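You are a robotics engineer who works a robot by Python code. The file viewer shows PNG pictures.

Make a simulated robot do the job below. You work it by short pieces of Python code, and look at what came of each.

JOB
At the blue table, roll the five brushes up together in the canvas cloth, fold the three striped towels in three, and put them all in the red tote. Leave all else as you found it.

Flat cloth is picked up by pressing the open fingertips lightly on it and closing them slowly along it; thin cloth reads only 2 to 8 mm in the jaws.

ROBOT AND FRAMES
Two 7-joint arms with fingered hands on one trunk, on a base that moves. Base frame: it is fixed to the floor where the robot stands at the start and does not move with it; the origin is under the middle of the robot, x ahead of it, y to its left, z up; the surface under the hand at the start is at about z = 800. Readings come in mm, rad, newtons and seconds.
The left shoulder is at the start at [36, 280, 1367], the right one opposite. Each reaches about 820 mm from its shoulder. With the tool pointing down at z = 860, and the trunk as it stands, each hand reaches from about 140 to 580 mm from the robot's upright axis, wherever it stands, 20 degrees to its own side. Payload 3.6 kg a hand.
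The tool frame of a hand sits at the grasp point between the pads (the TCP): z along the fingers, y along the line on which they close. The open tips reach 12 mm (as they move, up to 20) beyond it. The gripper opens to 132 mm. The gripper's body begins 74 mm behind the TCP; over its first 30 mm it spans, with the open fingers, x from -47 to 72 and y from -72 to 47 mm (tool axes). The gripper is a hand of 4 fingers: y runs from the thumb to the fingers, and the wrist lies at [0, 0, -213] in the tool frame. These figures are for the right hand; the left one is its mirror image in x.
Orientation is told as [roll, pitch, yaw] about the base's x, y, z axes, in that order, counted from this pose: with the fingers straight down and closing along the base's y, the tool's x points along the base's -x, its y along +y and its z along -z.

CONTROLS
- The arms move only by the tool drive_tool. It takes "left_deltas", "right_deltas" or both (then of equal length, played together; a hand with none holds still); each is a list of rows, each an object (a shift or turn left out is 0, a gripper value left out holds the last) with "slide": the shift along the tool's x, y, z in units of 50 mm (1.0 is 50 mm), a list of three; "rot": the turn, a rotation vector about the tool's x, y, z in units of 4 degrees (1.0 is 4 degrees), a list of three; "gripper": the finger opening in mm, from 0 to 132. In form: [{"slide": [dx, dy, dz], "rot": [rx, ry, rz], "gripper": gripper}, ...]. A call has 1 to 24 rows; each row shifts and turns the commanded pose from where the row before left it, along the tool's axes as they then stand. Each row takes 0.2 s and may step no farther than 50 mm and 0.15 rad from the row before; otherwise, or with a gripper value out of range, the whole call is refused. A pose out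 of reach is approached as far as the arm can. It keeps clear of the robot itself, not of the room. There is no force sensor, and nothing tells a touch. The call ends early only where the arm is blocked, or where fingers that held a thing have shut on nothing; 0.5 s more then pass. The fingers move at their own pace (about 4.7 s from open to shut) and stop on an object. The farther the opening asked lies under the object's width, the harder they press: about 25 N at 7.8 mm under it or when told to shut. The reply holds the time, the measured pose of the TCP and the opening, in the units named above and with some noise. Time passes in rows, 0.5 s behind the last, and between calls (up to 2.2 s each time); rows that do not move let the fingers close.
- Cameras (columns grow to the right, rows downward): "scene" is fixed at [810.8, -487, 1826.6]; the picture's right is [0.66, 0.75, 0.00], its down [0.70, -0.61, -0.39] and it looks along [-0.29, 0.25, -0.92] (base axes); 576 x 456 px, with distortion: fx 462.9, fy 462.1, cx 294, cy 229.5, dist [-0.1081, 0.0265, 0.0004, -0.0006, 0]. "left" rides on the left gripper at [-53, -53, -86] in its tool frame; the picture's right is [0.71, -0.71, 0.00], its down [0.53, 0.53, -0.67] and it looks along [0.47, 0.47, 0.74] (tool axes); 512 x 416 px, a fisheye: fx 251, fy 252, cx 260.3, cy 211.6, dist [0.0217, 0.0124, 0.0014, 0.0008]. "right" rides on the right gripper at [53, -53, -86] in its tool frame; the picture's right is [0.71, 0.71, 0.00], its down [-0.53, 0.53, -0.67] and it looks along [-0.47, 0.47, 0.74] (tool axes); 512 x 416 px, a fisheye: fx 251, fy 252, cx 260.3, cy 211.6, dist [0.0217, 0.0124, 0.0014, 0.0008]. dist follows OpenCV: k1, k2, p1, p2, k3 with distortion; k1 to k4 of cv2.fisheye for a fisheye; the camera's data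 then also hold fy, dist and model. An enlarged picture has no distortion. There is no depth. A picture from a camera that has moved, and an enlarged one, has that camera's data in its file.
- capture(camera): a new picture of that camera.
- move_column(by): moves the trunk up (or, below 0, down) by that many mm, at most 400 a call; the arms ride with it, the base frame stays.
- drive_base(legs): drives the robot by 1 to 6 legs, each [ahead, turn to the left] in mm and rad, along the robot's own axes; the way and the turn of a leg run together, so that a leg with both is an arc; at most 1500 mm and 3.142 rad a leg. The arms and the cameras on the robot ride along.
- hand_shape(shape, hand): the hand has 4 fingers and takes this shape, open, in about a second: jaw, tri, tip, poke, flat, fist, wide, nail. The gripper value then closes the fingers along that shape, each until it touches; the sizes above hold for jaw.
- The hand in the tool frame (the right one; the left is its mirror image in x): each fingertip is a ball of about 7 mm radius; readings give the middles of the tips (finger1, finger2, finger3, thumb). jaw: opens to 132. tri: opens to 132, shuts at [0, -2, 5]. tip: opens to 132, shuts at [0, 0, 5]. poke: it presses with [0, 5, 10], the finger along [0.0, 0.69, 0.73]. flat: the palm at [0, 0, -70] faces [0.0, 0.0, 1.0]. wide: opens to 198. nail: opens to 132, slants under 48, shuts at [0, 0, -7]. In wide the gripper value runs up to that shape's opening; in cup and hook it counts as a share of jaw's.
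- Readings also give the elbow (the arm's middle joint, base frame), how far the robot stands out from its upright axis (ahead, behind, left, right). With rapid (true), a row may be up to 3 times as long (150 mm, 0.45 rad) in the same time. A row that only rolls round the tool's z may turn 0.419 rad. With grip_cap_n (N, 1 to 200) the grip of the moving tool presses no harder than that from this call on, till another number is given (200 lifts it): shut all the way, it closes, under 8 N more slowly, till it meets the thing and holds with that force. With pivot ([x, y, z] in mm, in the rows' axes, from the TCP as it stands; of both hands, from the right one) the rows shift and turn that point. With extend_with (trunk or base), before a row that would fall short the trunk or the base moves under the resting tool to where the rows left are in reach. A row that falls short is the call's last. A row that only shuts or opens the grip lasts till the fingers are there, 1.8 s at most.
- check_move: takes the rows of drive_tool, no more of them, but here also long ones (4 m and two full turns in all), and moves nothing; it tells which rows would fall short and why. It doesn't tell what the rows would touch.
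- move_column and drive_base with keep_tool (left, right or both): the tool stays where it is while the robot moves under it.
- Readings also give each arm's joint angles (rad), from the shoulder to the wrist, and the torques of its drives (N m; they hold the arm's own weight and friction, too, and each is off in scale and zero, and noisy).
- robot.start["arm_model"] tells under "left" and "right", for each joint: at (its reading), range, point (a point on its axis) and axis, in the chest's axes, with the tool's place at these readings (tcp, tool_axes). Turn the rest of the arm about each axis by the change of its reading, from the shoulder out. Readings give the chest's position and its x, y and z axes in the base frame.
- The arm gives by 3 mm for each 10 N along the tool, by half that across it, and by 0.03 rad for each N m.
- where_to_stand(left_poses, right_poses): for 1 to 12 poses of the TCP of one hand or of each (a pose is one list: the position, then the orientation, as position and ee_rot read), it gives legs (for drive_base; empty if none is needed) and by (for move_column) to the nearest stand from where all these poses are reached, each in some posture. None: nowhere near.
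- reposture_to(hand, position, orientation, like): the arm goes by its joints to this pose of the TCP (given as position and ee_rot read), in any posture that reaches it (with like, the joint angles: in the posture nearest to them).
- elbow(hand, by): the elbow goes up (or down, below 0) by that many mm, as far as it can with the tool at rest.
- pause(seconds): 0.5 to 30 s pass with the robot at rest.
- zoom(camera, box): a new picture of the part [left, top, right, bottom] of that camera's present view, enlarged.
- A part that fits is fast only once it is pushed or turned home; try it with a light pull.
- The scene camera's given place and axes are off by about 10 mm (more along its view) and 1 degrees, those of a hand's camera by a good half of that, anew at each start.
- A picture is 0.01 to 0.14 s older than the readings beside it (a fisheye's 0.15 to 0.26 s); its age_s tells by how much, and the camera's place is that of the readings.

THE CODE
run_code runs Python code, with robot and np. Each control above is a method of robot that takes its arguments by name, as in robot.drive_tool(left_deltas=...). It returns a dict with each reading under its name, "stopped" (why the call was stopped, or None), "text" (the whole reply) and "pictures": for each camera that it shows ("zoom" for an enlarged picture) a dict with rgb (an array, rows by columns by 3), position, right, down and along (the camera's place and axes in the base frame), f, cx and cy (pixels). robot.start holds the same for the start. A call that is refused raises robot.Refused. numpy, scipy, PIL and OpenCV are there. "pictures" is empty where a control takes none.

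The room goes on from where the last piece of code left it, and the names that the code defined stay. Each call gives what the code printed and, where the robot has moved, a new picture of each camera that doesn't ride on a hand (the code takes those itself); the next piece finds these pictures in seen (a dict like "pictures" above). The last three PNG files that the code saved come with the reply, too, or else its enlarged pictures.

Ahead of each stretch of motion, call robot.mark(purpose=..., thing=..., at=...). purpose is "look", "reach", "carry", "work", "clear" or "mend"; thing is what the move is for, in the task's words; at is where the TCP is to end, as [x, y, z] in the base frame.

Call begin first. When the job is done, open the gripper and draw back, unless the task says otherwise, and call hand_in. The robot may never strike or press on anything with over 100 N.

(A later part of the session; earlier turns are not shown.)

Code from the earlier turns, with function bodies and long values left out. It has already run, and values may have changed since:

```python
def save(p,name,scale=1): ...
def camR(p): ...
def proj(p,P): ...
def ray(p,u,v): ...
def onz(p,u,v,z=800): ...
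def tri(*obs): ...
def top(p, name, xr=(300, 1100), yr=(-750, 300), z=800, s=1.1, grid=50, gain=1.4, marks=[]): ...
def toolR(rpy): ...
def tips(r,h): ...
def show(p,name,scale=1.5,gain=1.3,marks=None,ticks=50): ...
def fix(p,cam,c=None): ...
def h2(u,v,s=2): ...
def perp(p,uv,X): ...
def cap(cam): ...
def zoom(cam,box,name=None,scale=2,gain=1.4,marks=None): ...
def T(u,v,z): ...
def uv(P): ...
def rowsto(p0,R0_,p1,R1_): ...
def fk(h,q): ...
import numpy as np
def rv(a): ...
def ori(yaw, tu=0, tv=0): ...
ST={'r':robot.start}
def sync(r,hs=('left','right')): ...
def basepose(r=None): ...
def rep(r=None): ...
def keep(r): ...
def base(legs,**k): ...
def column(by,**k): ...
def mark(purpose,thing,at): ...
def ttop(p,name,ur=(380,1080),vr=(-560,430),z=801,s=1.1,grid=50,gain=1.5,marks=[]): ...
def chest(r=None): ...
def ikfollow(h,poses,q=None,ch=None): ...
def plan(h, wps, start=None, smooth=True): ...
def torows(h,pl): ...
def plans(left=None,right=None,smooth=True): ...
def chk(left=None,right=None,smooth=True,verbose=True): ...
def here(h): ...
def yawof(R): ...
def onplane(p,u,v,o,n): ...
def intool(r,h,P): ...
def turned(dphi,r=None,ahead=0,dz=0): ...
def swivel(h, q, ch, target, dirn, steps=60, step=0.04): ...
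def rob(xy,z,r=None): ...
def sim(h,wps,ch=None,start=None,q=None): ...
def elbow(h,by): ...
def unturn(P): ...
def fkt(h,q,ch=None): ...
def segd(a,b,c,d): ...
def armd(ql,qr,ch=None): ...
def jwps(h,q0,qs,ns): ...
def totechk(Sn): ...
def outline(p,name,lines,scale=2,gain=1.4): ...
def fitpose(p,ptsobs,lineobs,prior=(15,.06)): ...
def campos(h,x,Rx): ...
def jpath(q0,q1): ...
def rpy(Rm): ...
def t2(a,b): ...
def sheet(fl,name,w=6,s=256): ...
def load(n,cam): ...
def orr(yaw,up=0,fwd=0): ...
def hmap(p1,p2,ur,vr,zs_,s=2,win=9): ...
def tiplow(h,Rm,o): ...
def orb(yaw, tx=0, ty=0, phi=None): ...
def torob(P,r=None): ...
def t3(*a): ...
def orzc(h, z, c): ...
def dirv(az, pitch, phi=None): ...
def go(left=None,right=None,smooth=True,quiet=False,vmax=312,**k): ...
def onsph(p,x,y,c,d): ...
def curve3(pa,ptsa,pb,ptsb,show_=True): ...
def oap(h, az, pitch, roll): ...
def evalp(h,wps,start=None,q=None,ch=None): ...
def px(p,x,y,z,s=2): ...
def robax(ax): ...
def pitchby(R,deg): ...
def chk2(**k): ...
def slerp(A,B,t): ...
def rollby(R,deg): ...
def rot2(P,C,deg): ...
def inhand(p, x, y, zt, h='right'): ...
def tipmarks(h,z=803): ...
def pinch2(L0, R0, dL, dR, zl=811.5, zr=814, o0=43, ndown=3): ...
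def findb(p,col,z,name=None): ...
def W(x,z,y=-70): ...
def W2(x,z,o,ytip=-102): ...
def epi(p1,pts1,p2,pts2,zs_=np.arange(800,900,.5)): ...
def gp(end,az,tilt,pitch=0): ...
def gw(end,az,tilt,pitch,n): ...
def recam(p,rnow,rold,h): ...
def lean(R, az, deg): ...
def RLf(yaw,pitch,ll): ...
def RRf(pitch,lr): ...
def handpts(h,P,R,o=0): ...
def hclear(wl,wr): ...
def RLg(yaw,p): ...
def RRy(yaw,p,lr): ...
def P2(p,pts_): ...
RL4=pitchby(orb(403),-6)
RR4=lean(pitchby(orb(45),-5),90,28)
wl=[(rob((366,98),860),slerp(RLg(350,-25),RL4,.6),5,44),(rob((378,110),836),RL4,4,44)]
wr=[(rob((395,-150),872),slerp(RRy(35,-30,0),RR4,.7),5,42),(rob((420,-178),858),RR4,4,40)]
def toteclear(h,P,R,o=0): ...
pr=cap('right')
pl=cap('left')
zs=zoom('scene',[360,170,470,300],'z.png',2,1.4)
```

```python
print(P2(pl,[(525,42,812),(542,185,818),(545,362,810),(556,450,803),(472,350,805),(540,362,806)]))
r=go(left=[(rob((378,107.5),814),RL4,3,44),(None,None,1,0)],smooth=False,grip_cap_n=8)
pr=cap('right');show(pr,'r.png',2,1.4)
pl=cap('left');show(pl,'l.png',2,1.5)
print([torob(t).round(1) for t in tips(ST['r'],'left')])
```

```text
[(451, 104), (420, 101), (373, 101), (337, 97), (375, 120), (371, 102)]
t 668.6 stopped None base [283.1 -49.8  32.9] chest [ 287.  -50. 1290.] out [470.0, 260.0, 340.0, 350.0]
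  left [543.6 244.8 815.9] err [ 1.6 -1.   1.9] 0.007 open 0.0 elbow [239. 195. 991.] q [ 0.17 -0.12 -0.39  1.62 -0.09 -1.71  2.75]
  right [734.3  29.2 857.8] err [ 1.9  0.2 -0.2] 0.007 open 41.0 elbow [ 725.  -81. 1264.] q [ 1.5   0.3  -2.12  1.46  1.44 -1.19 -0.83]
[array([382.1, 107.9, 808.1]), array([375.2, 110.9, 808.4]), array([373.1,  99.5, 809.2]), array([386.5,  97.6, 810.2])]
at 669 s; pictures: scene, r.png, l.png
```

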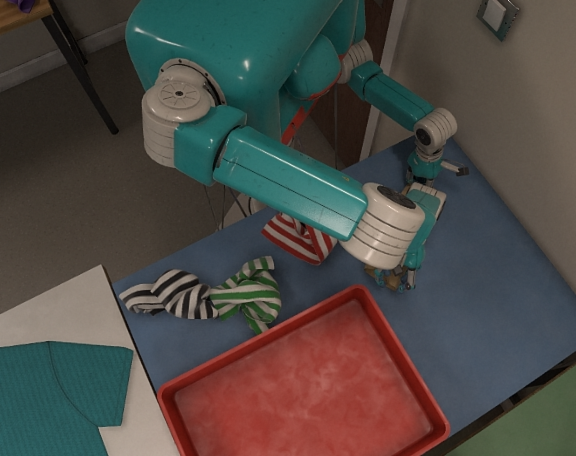

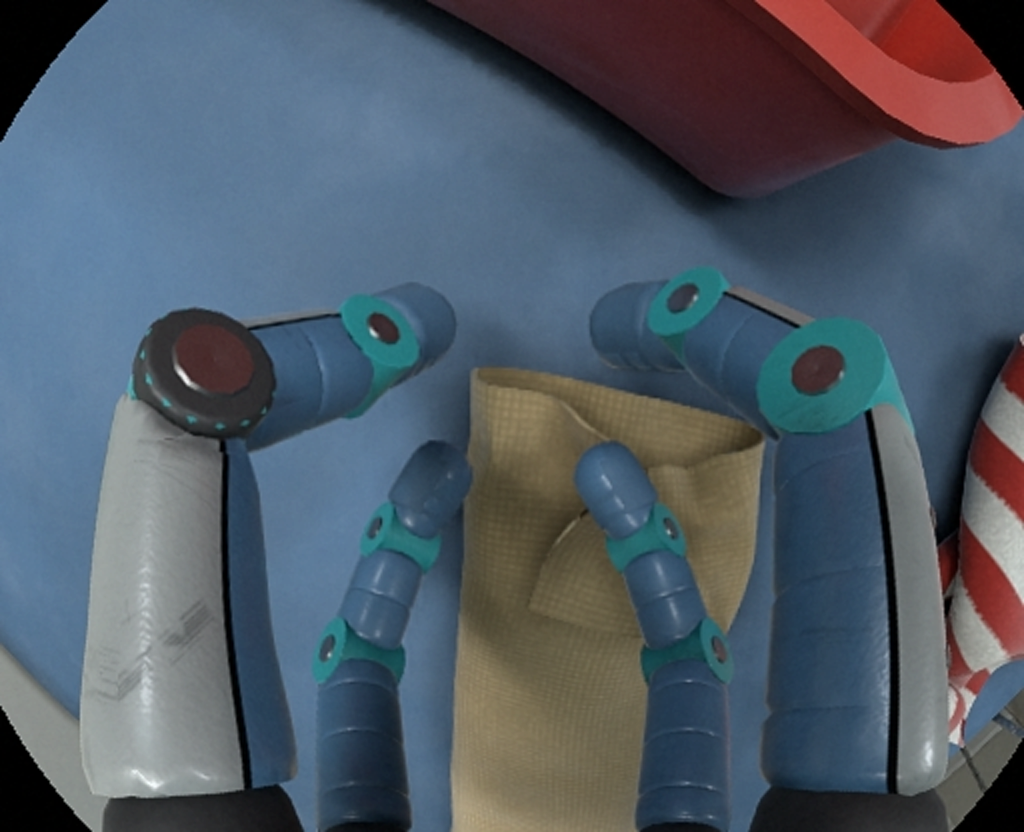

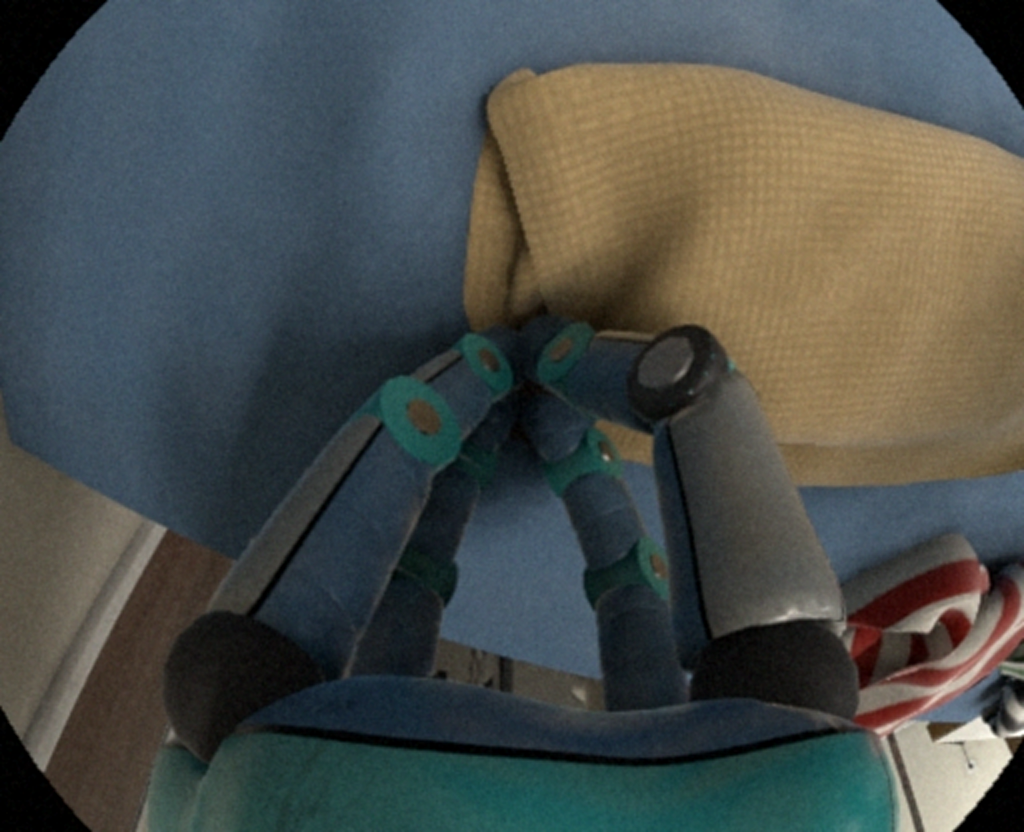

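```python
mark('carry','canvas roll (away from the tote corner)',rob((378,132),826))
r=go(left=[(rob((378,112),823),RL4,2),(rob((378,132),826),RL4,3)],grip_cap_n=18)
pr=cap('right');show(pr,'r.png',2,1.4)
pl=cap('left');show(pl,'l.png',2,1.5)
zl=zoom('left',[190,90,350,250],'z.png',2,2.2)
print([torob(t).round(1) for t in tips(ST['r'],'left')])
```

```text
t 670.1 stopped None base [283.1 -49.8  32.9] chest [ 287.  -50. 1290.] out [470.0, 260.0, 340.0, 350.0]
  left [530.1 265.5 825.6] err [ 1.4 -0.9 -0.4] 0.008 open 0.0 elbow [233. 193. 989.] q [ 0.14 -0.12 -0.32  1.69 -0.1  -1.75  2.67]
  right [734.8  29.4 857.6] err [ 2.4  0.4 -0.4] 0.007 open 41.0 elbow [ 725.  -81. 1264.] q [ 1.5   0.3  -2.12  1.46  1.44 -1.19 -0.83]
[array([382. , 133.2, 817.8]), array([375.6, 135.5, 817.5]), array([373.2, 123.8, 819.5]), array([386. , 123.7, 820. ])]
at 670 s; pictures: scene, r.png, l.png, z.png
```

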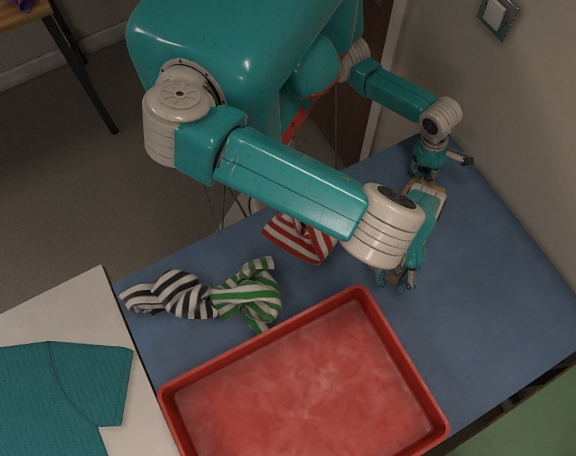

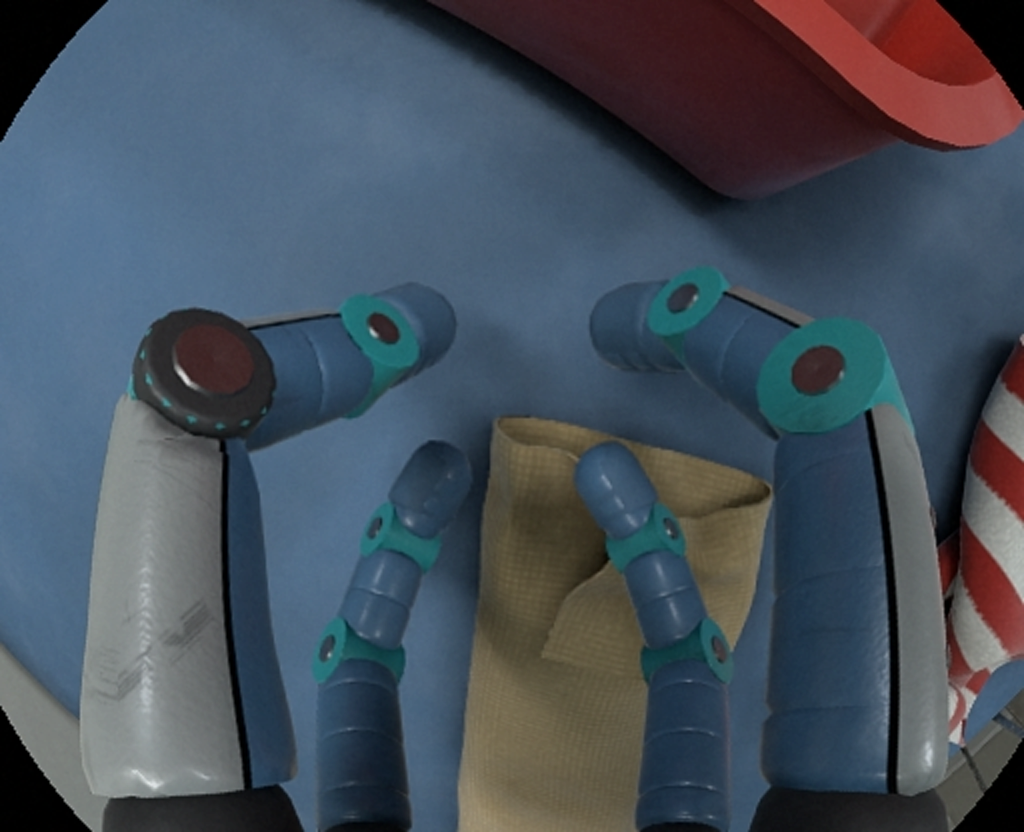

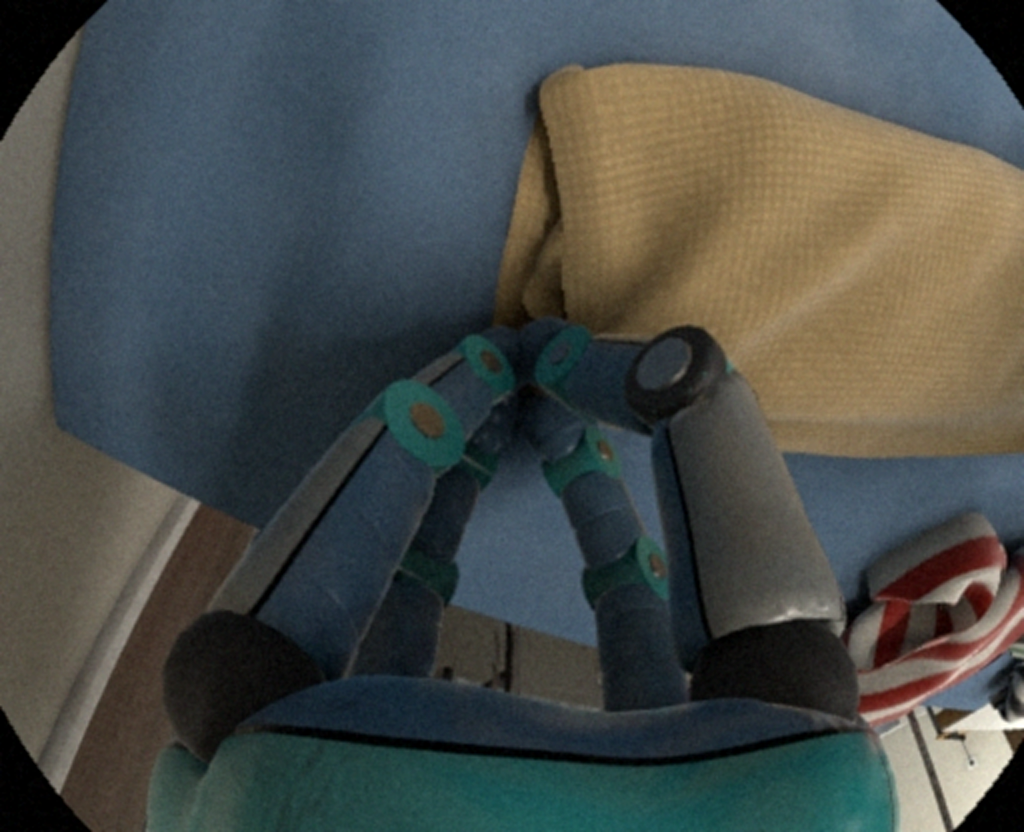

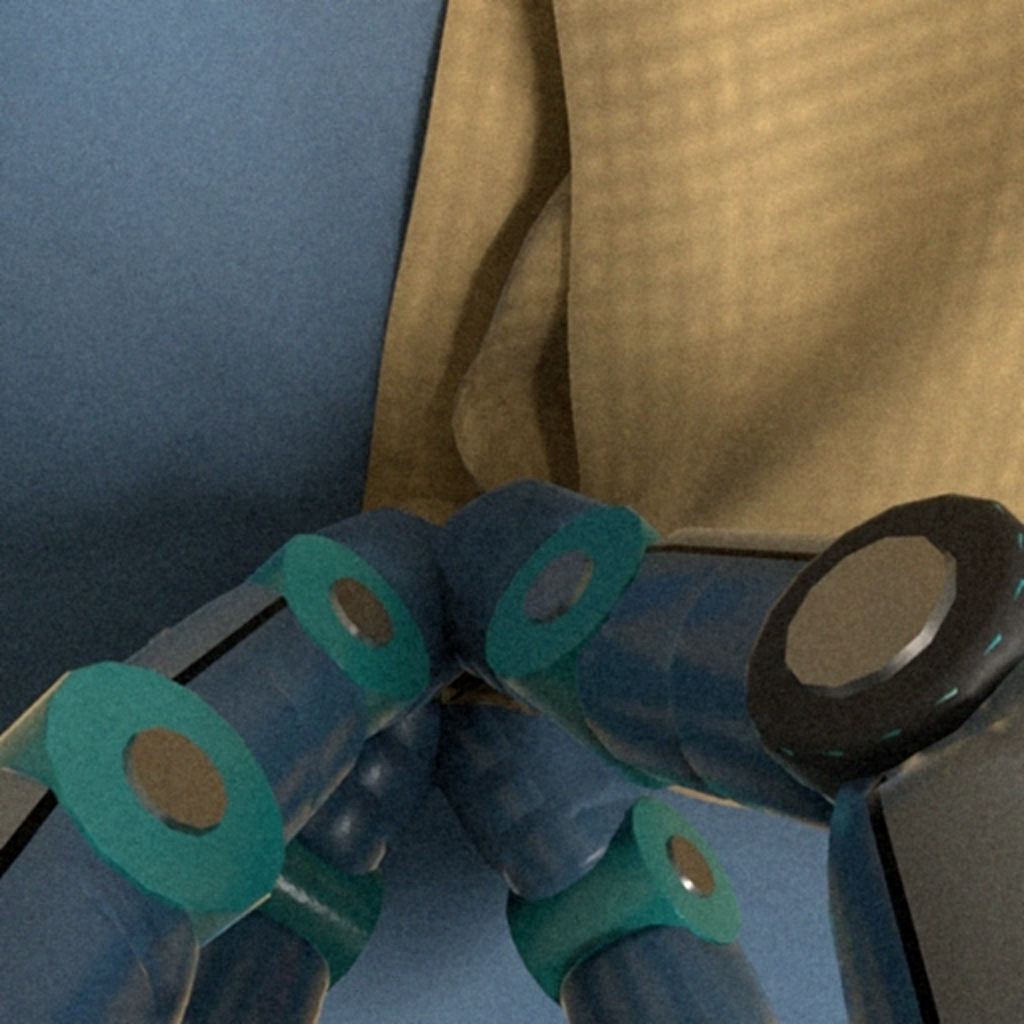

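```python
r=go(left=[(rob((378,127),846),RL4,3)])
pr=cap('right');show(pr,'r.png',2,1.4)
pl=cap('left');show(pl,'l.png',2,1.5)
zl=zoom('left',[190,90,350,250],'z.png',2,2.2)
```

```text
t 671.2 stopped None base [283.1 -49.8  32.9] chest [ 287.  -49. 1290.] out [470.0, 260.0, 340.0, 350.0]
  left [532.6 261.7 845.7] err [ 1.2 -0.6 -0.3] 0.008 open 0.0 elbow [239. 191. 990.] q [ 0.15 -0.14 -0.32  1.74 -0.12 -1.81  2.67]
  right [734.7  29.5 857.6] err [ 2.3  0.5 -0.4] 0.007 open 41.0 elbow [ 725.  -81. 1264.] q [ 1.5   0.3  -2.12  1.46  1.44 -1.19 -0.83]
at 671 s; pictures: scene, r.png, l.png, z.png
```

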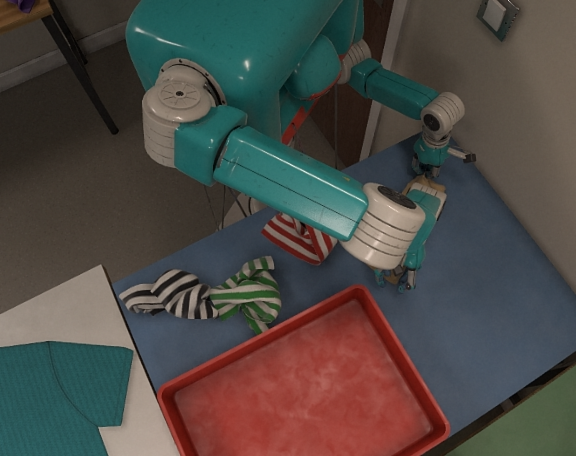

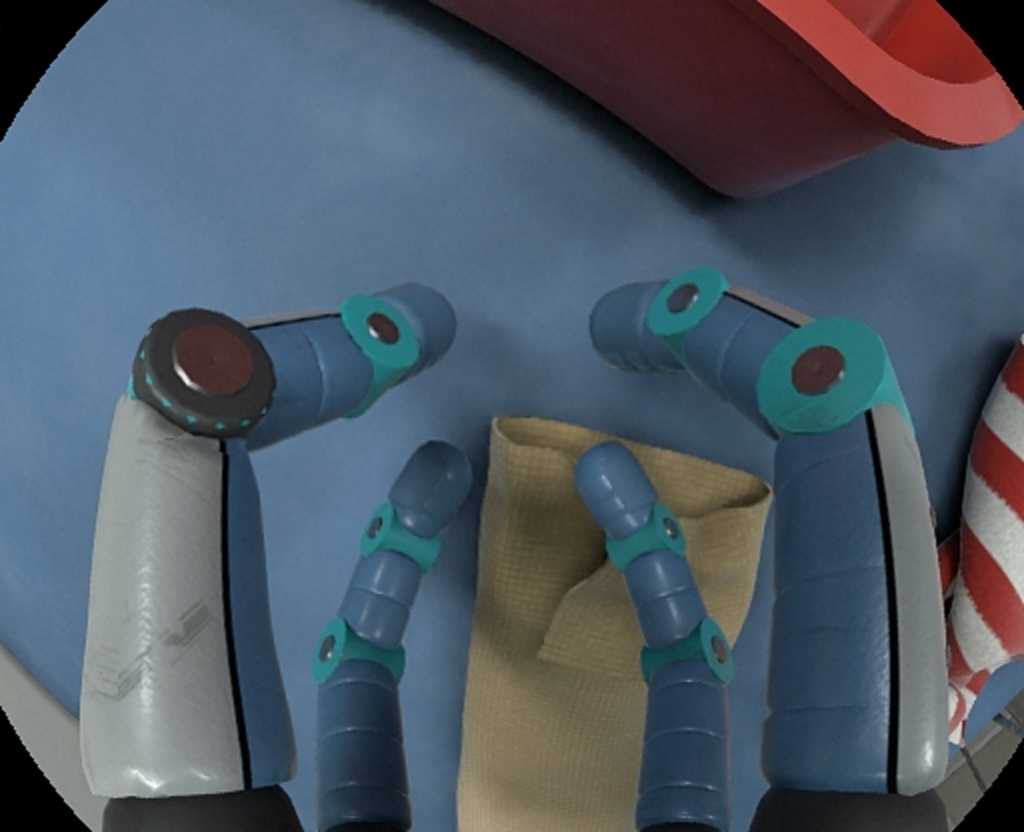

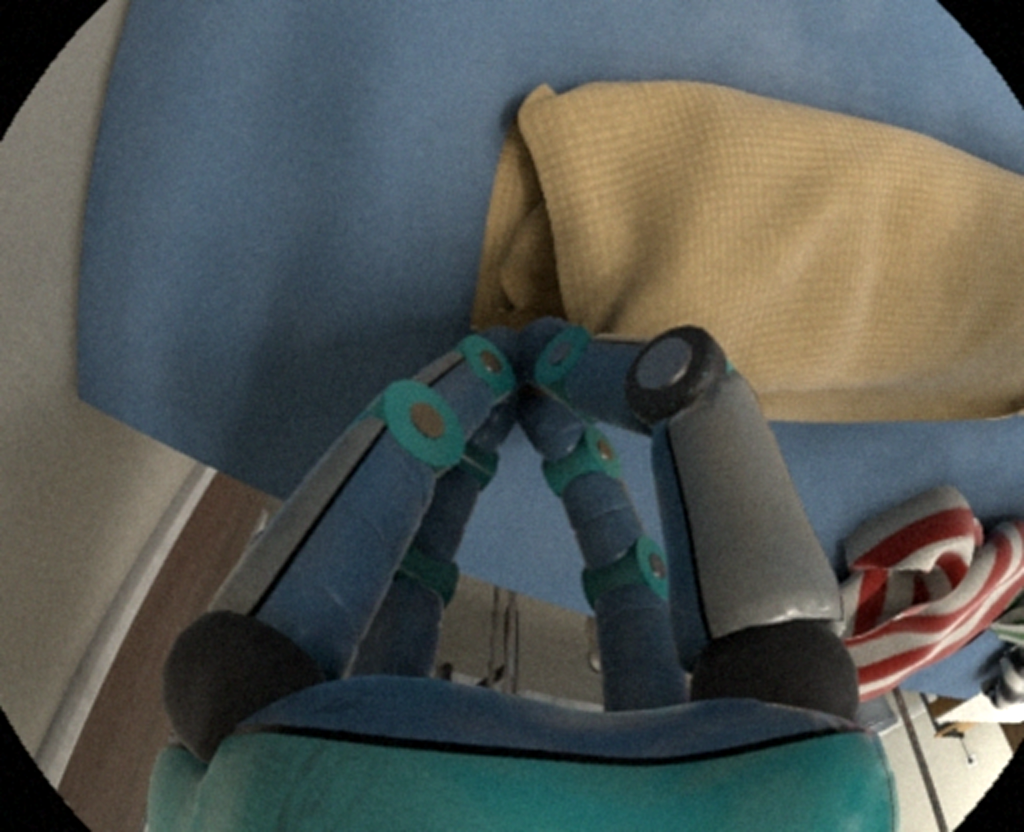

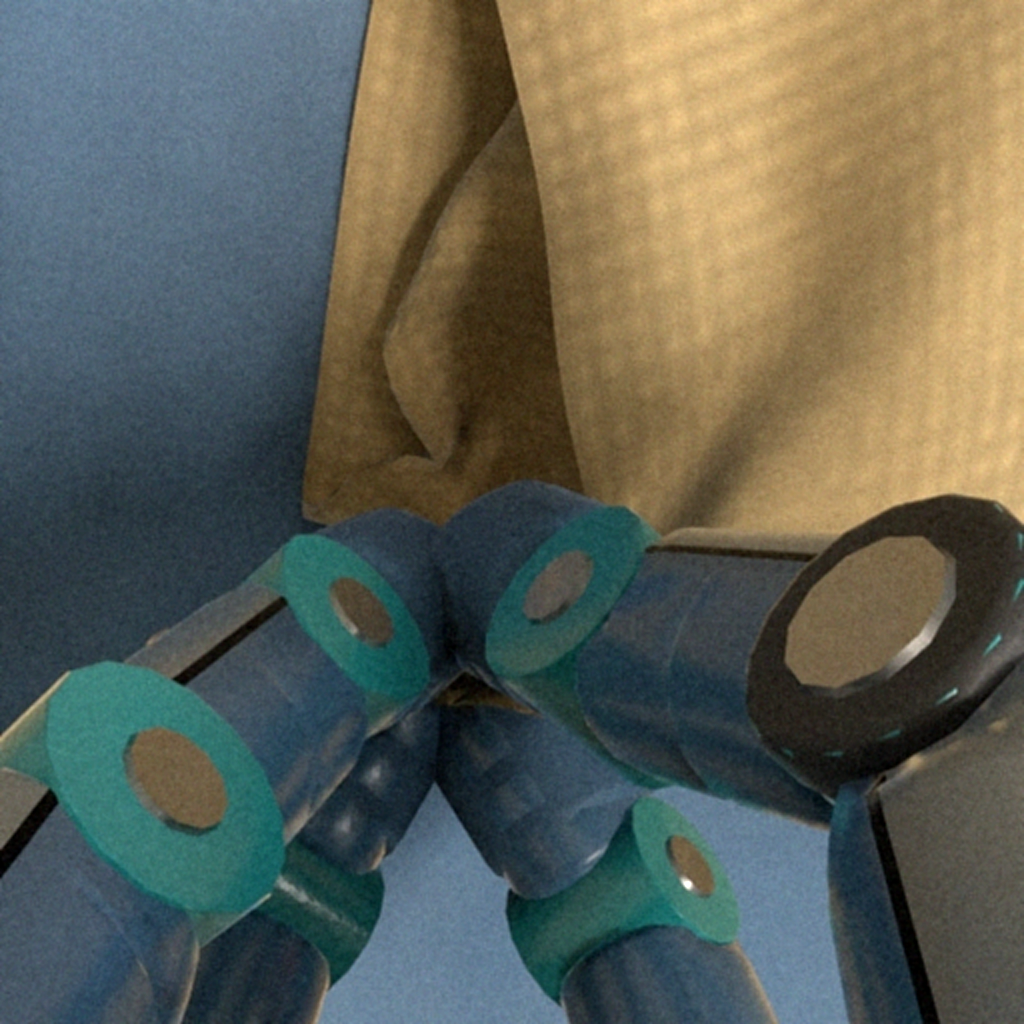

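```python
print('L',P2(pl,[(545,87,808),(520,125,803),(490,220,803),(472,325,804),(500,265,812),(600,82,812),(800,100,814),(1000,165,814),(800,420,815),(1000,418,815)]))
print('R',P2(pr,[(495,420,810),(560,422,803),(700,460,803),(770,490,806),(755,590,810),(540,655,830),(570,592,828),(605,565,828),(640,675,828),(700,512,812),(480,540,812),(465,700,812)]))
zr=zoom('right',[220,190,400,370],'r.png',2,1.9)
```

```text
L [(442, 116), (432, 123), (408, 131), (377, 138), (398, 129), (443, 104), (444, 54), (440, -22), (348, 33), (346, -73)]
R [(433, -168), (414, -167), (369, -157), (344, -149), (343, -114), (415, -101), (408, -123), (399, -133), (383, -92), (370, -144), (437, -130), (441, -59)]
at 671 s; pictures: r.png
```

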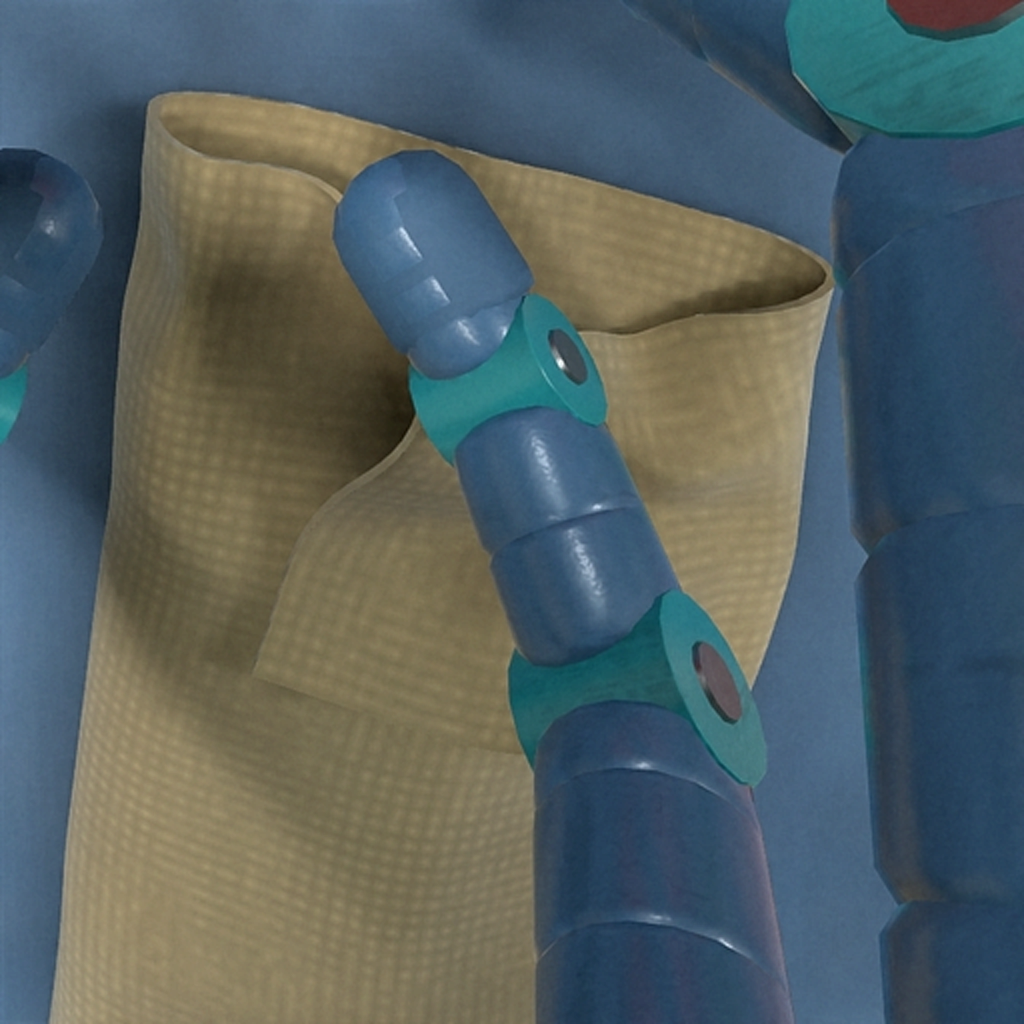

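```python
RL5=pitchby(orb(403),-7)
mark('mend','canvas roll, left end (grip all layers)',rob((388,133),813))
r=go(left=[(rob((372,128),824),RL4,3),(rob((372,128),824),RL4,1,20),(rob((380,131),826),RL5,3,45),(rob((388,134),826),RL5,4,59)],smooth=False)
pl=cap('left');show(pl,'l.png',2,1.5,marks=tipmarks('left',806))
print([torob(t).round(1) for t in tips(ST['r'],'left')])
```

```text
t 674.6 stopped None base [283.1 -49.8  32.9] chest [ 287.  -49. 1290.] out [480.0, 260.0, 340.0, 350.0]
  left [537.2 273.1 825. ] err [ 1.2 -0.4 -1. ] 0.008 open 58.7 elbow [237. 195. 990.] q [ 0.15 -0.13 -0.3   1.67 -0.11 -1.72  2.66]
  right [734.6  29.3 857.6] err [ 2.2  0.3 -0.4] 0.007 open 41.0 elbow [ 725.  -81. 1264.] q [ 1.5   0.3  -2.12  1.46  1.44 -1.19 -0.83]
[array([415.5, 157.2, 823.4]), array([365. , 159. , 816.6]), array([363.6, 108. , 817.4]), array([414.7, 106.6, 822.7])]
at 675 s; pictures: scene, l.png
```

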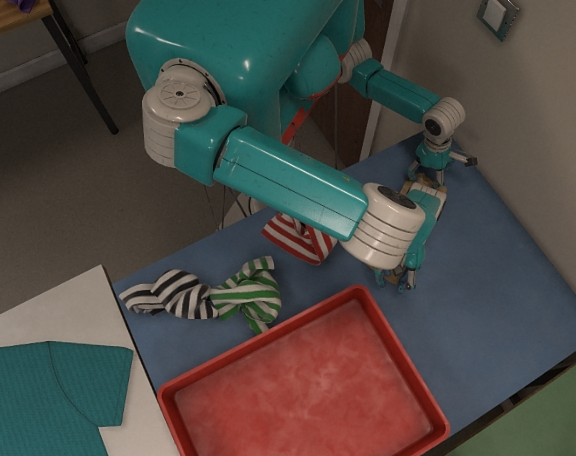

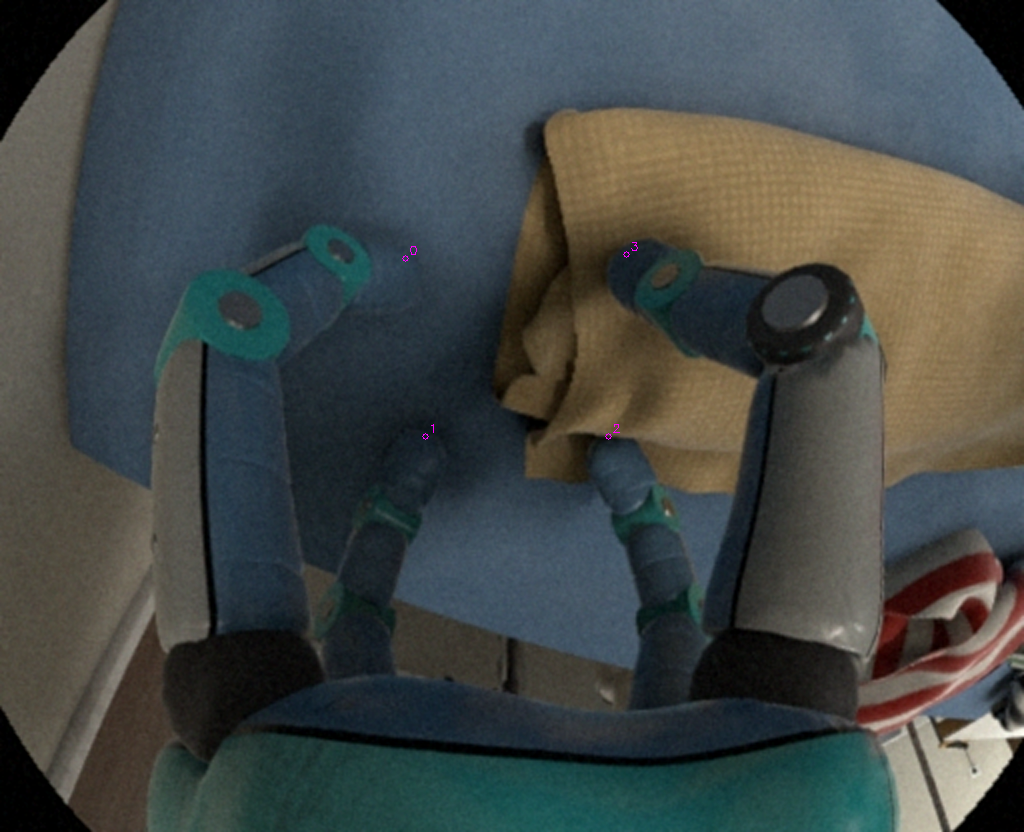

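```python
r=go(left=[(rob((385,135),812.5),RL5,3,59),(None,None,1,0),(None,None,1,0)],smooth=False,grip_cap_n=15)
pl=cap('left');show(pl,'l.png',2,1.5)
zl=zoom('left',[190,90,350,250],'z.png',2,2.2)
print([torob(t).round(1) for t in tips(ST['r'],'left')])
```

```text
t 678.5 stopped None base [283.1 -49.8  32.9] chest [ 287.  -50. 1289.] out [480.0, 260.0, 340.0, 350.0]
  left [535.2 272.6 816.5] err [ 2.2 -0.2  4. ] 0.007 open 0.0 elbow [232. 197. 988.] q [ 0.14 -0.11 -0.32  1.65 -0.1  -1.7   2.67]
  right [733.7  29.7 857.6] err [ 1.3  0.7 -0.4] 0.007 open 41.0 elbow [ 724.  -81. 1263.] q [ 1.5   0.3  -2.12  1.46  1.44 -1.2  -0.83]
[array([391.6, 137.2, 807.9]), array([383.1, 138.5, 807.7]), array([380. , 126.2, 808.4]), array([391.6, 129.2, 811.3])]
at 679 s; pictures: scene, l.png, z.png
```

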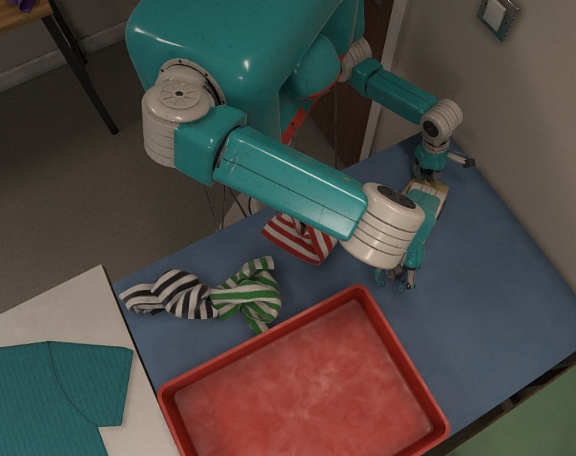

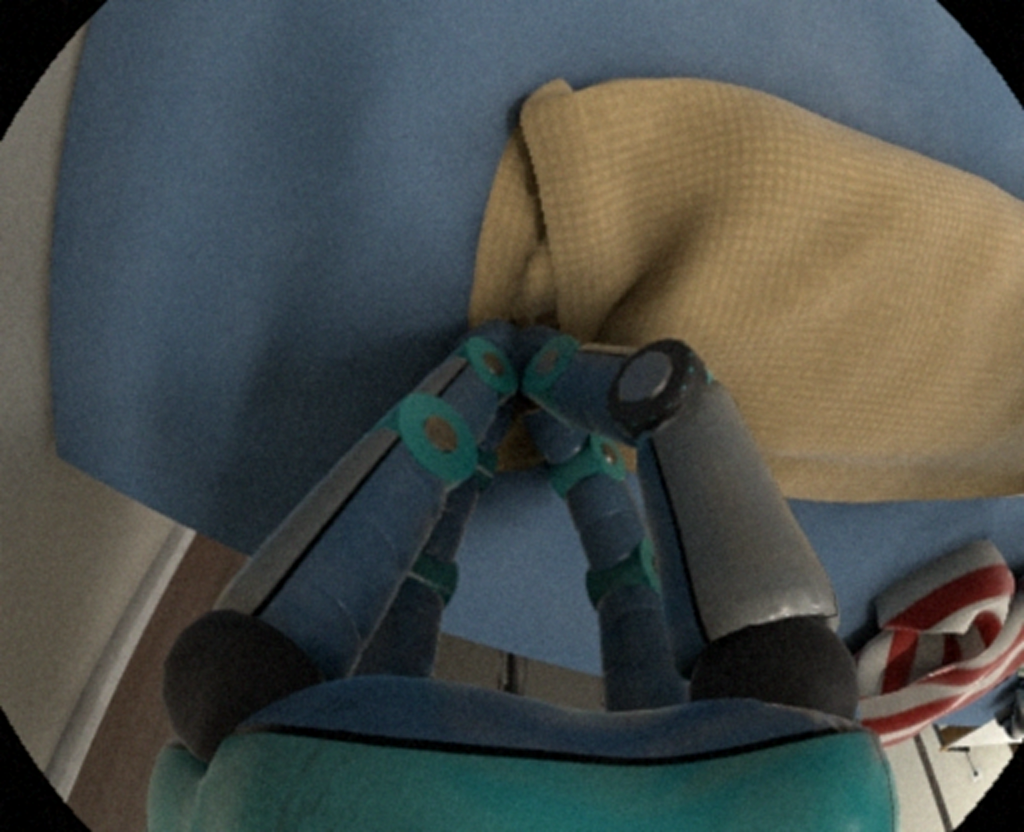

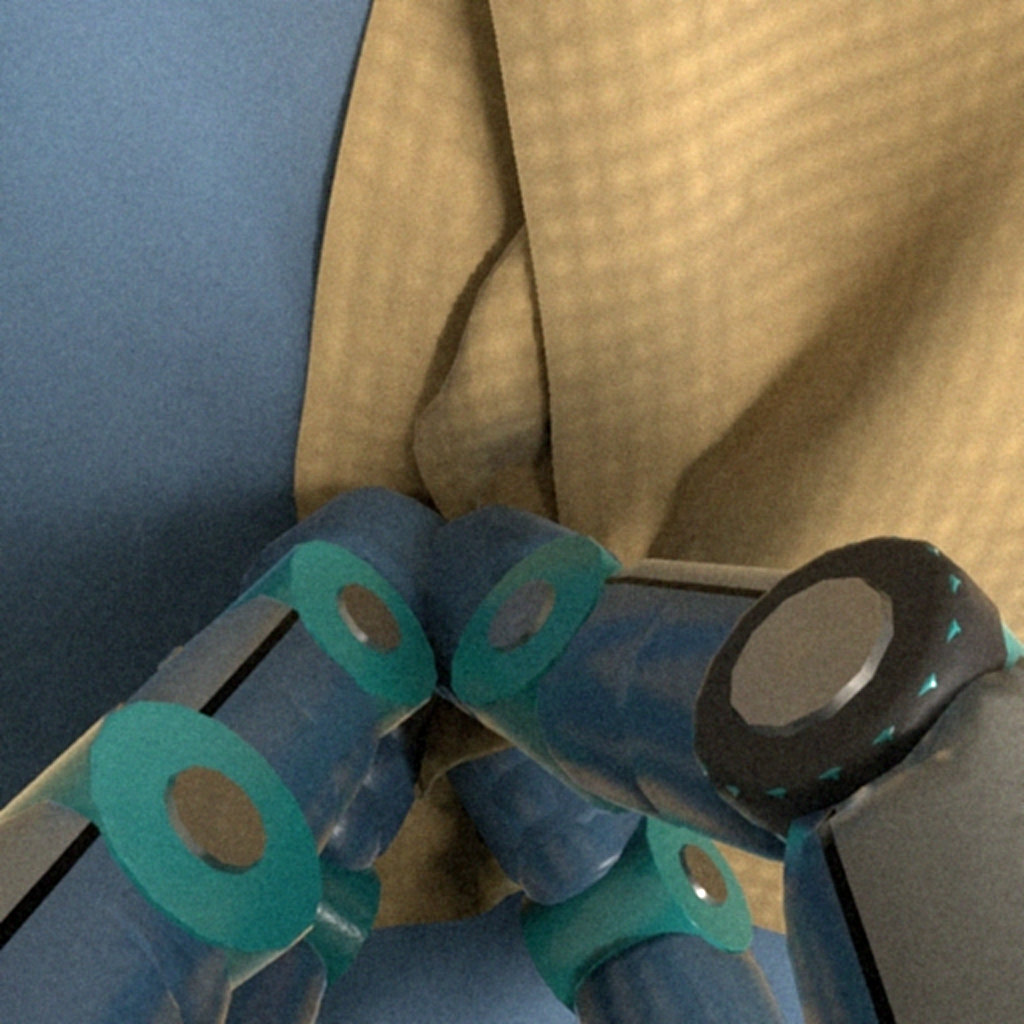

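```python
r=go(left=[(rob((385,137),842),RL5,4)])
pl=cap('left');show(pl,'l.png',2,1.5)
zl=zoom('left',[190,90,350,250],'z.png',2,2.2)
pr=cap('right');show(pr,'r.png',2,1.4)
print([torob(t).round(1) for t in tips(ST['r'],'left')])
```

```text
t 679.9 stopped None base [283.1 -49.8  32.9] chest [ 287.  -49. 1289.] out [480.0, 260.0, 340.0, 350.0]
  left [532.9 273.9 841.5] err [ 1.  -0.5 -0.5] 0.008 open 0.0 elbow [235. 197. 989.] q [ 0.15 -0.12 -0.31  1.73 -0.1  -1.78  2.66]
  right [734.2  29.9 857.7] err [ 1.8  0.9 -0.3] 0.007 open 41.0 elbow [ 724.  -81. 1264.] q [ 1.5   0.3  -2.12  1.46  1.44 -1.2  -0.83]
[array([390.4, 139.6, 832.9]), array([381.2, 142.1, 832.5]), array([379.4, 128.5, 835. ]), array([390.4, 131.5, 836.3])]
at 680 s; pictures: scene, l.png, z.png, r.png
```

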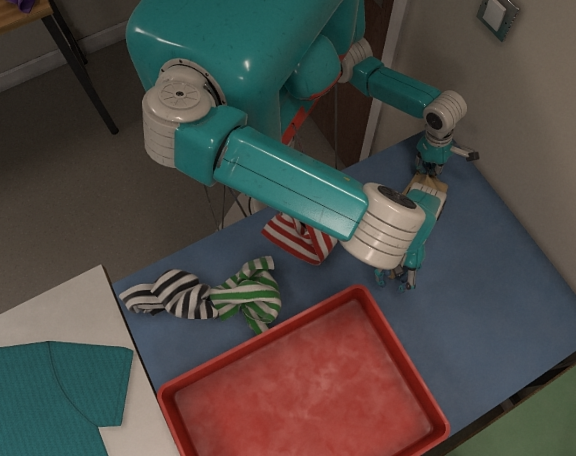

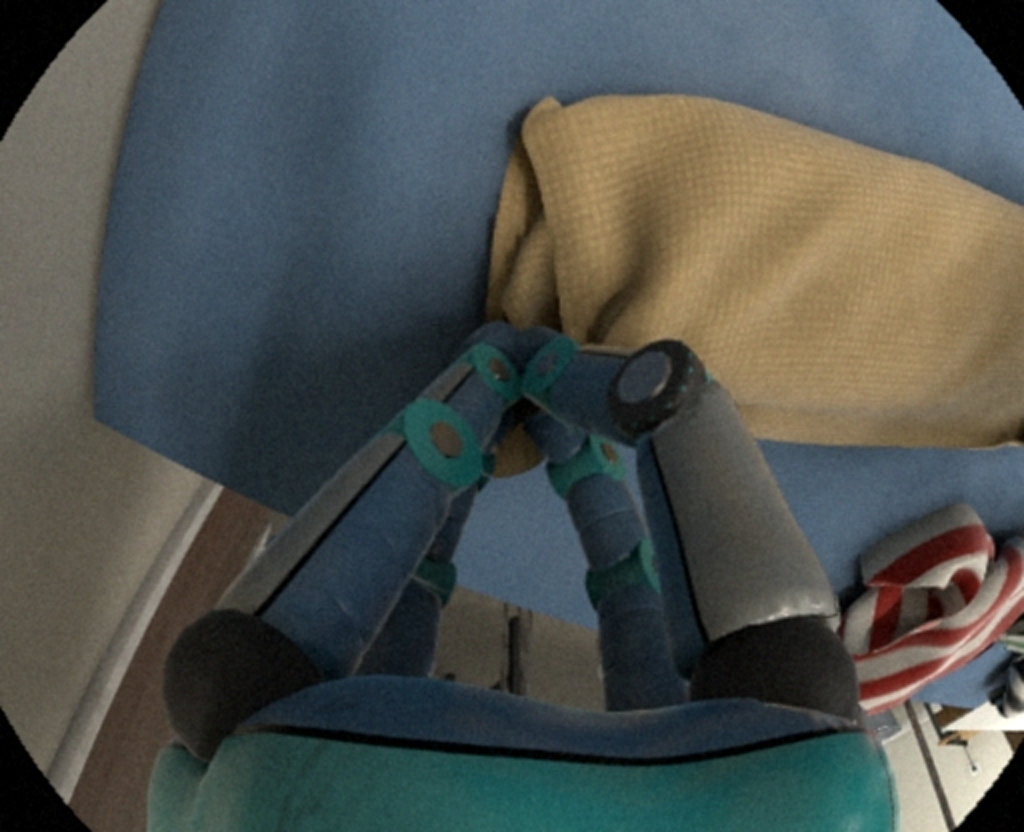

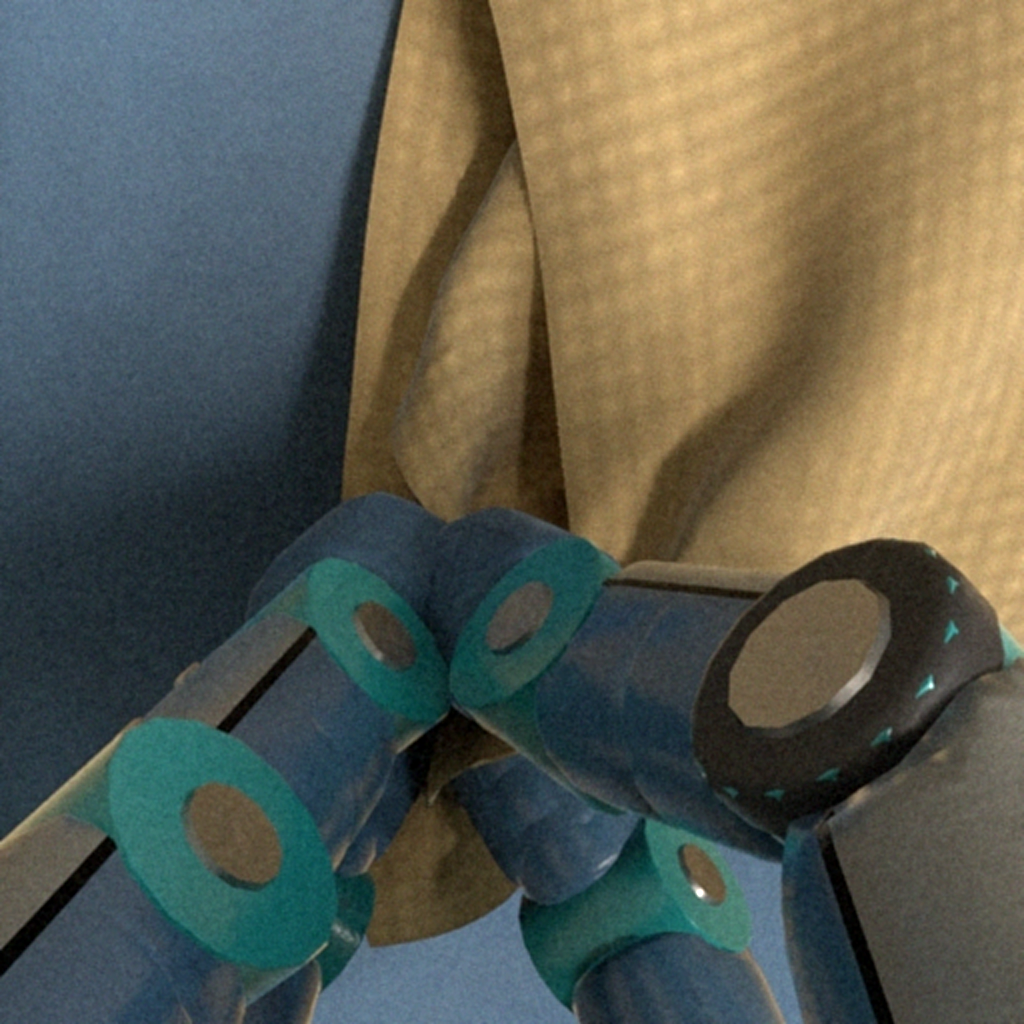

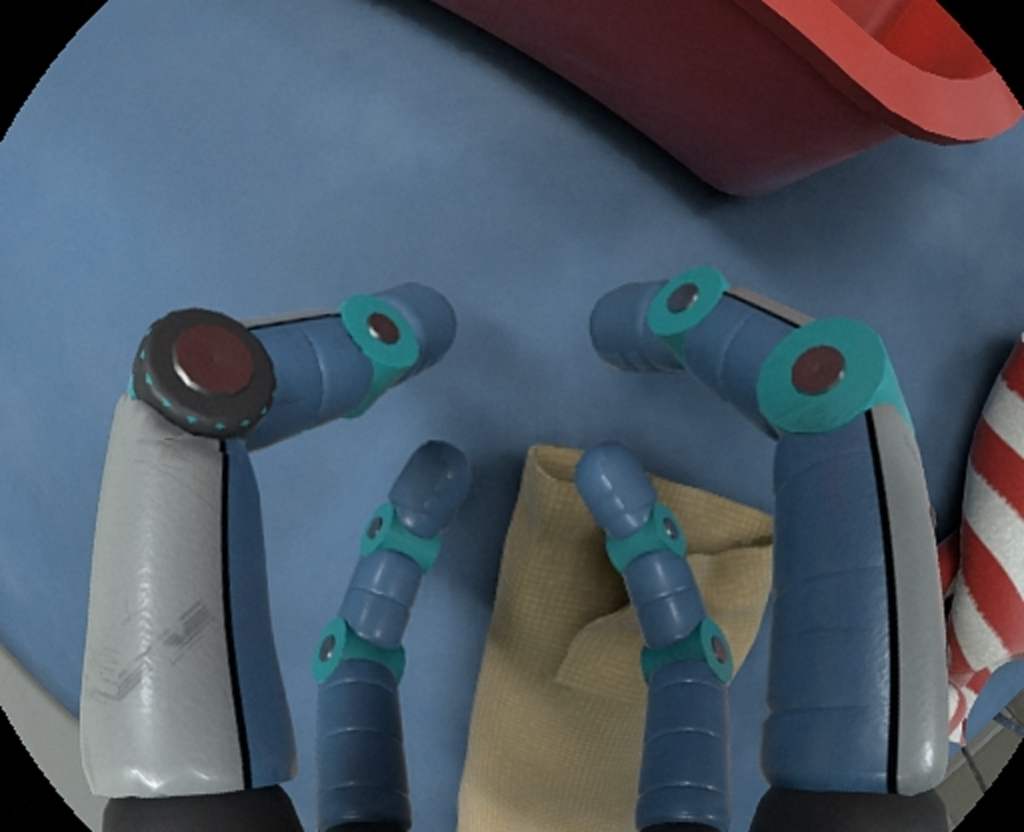

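```python
zr=zoom('right',[230,205,410,385],'r.png',2,1.9)
zs=zoom('scene',[365,245,425,305],'z.png',2,1.6)
```

```text
at 680 s; pictures: r.png, z.png
```

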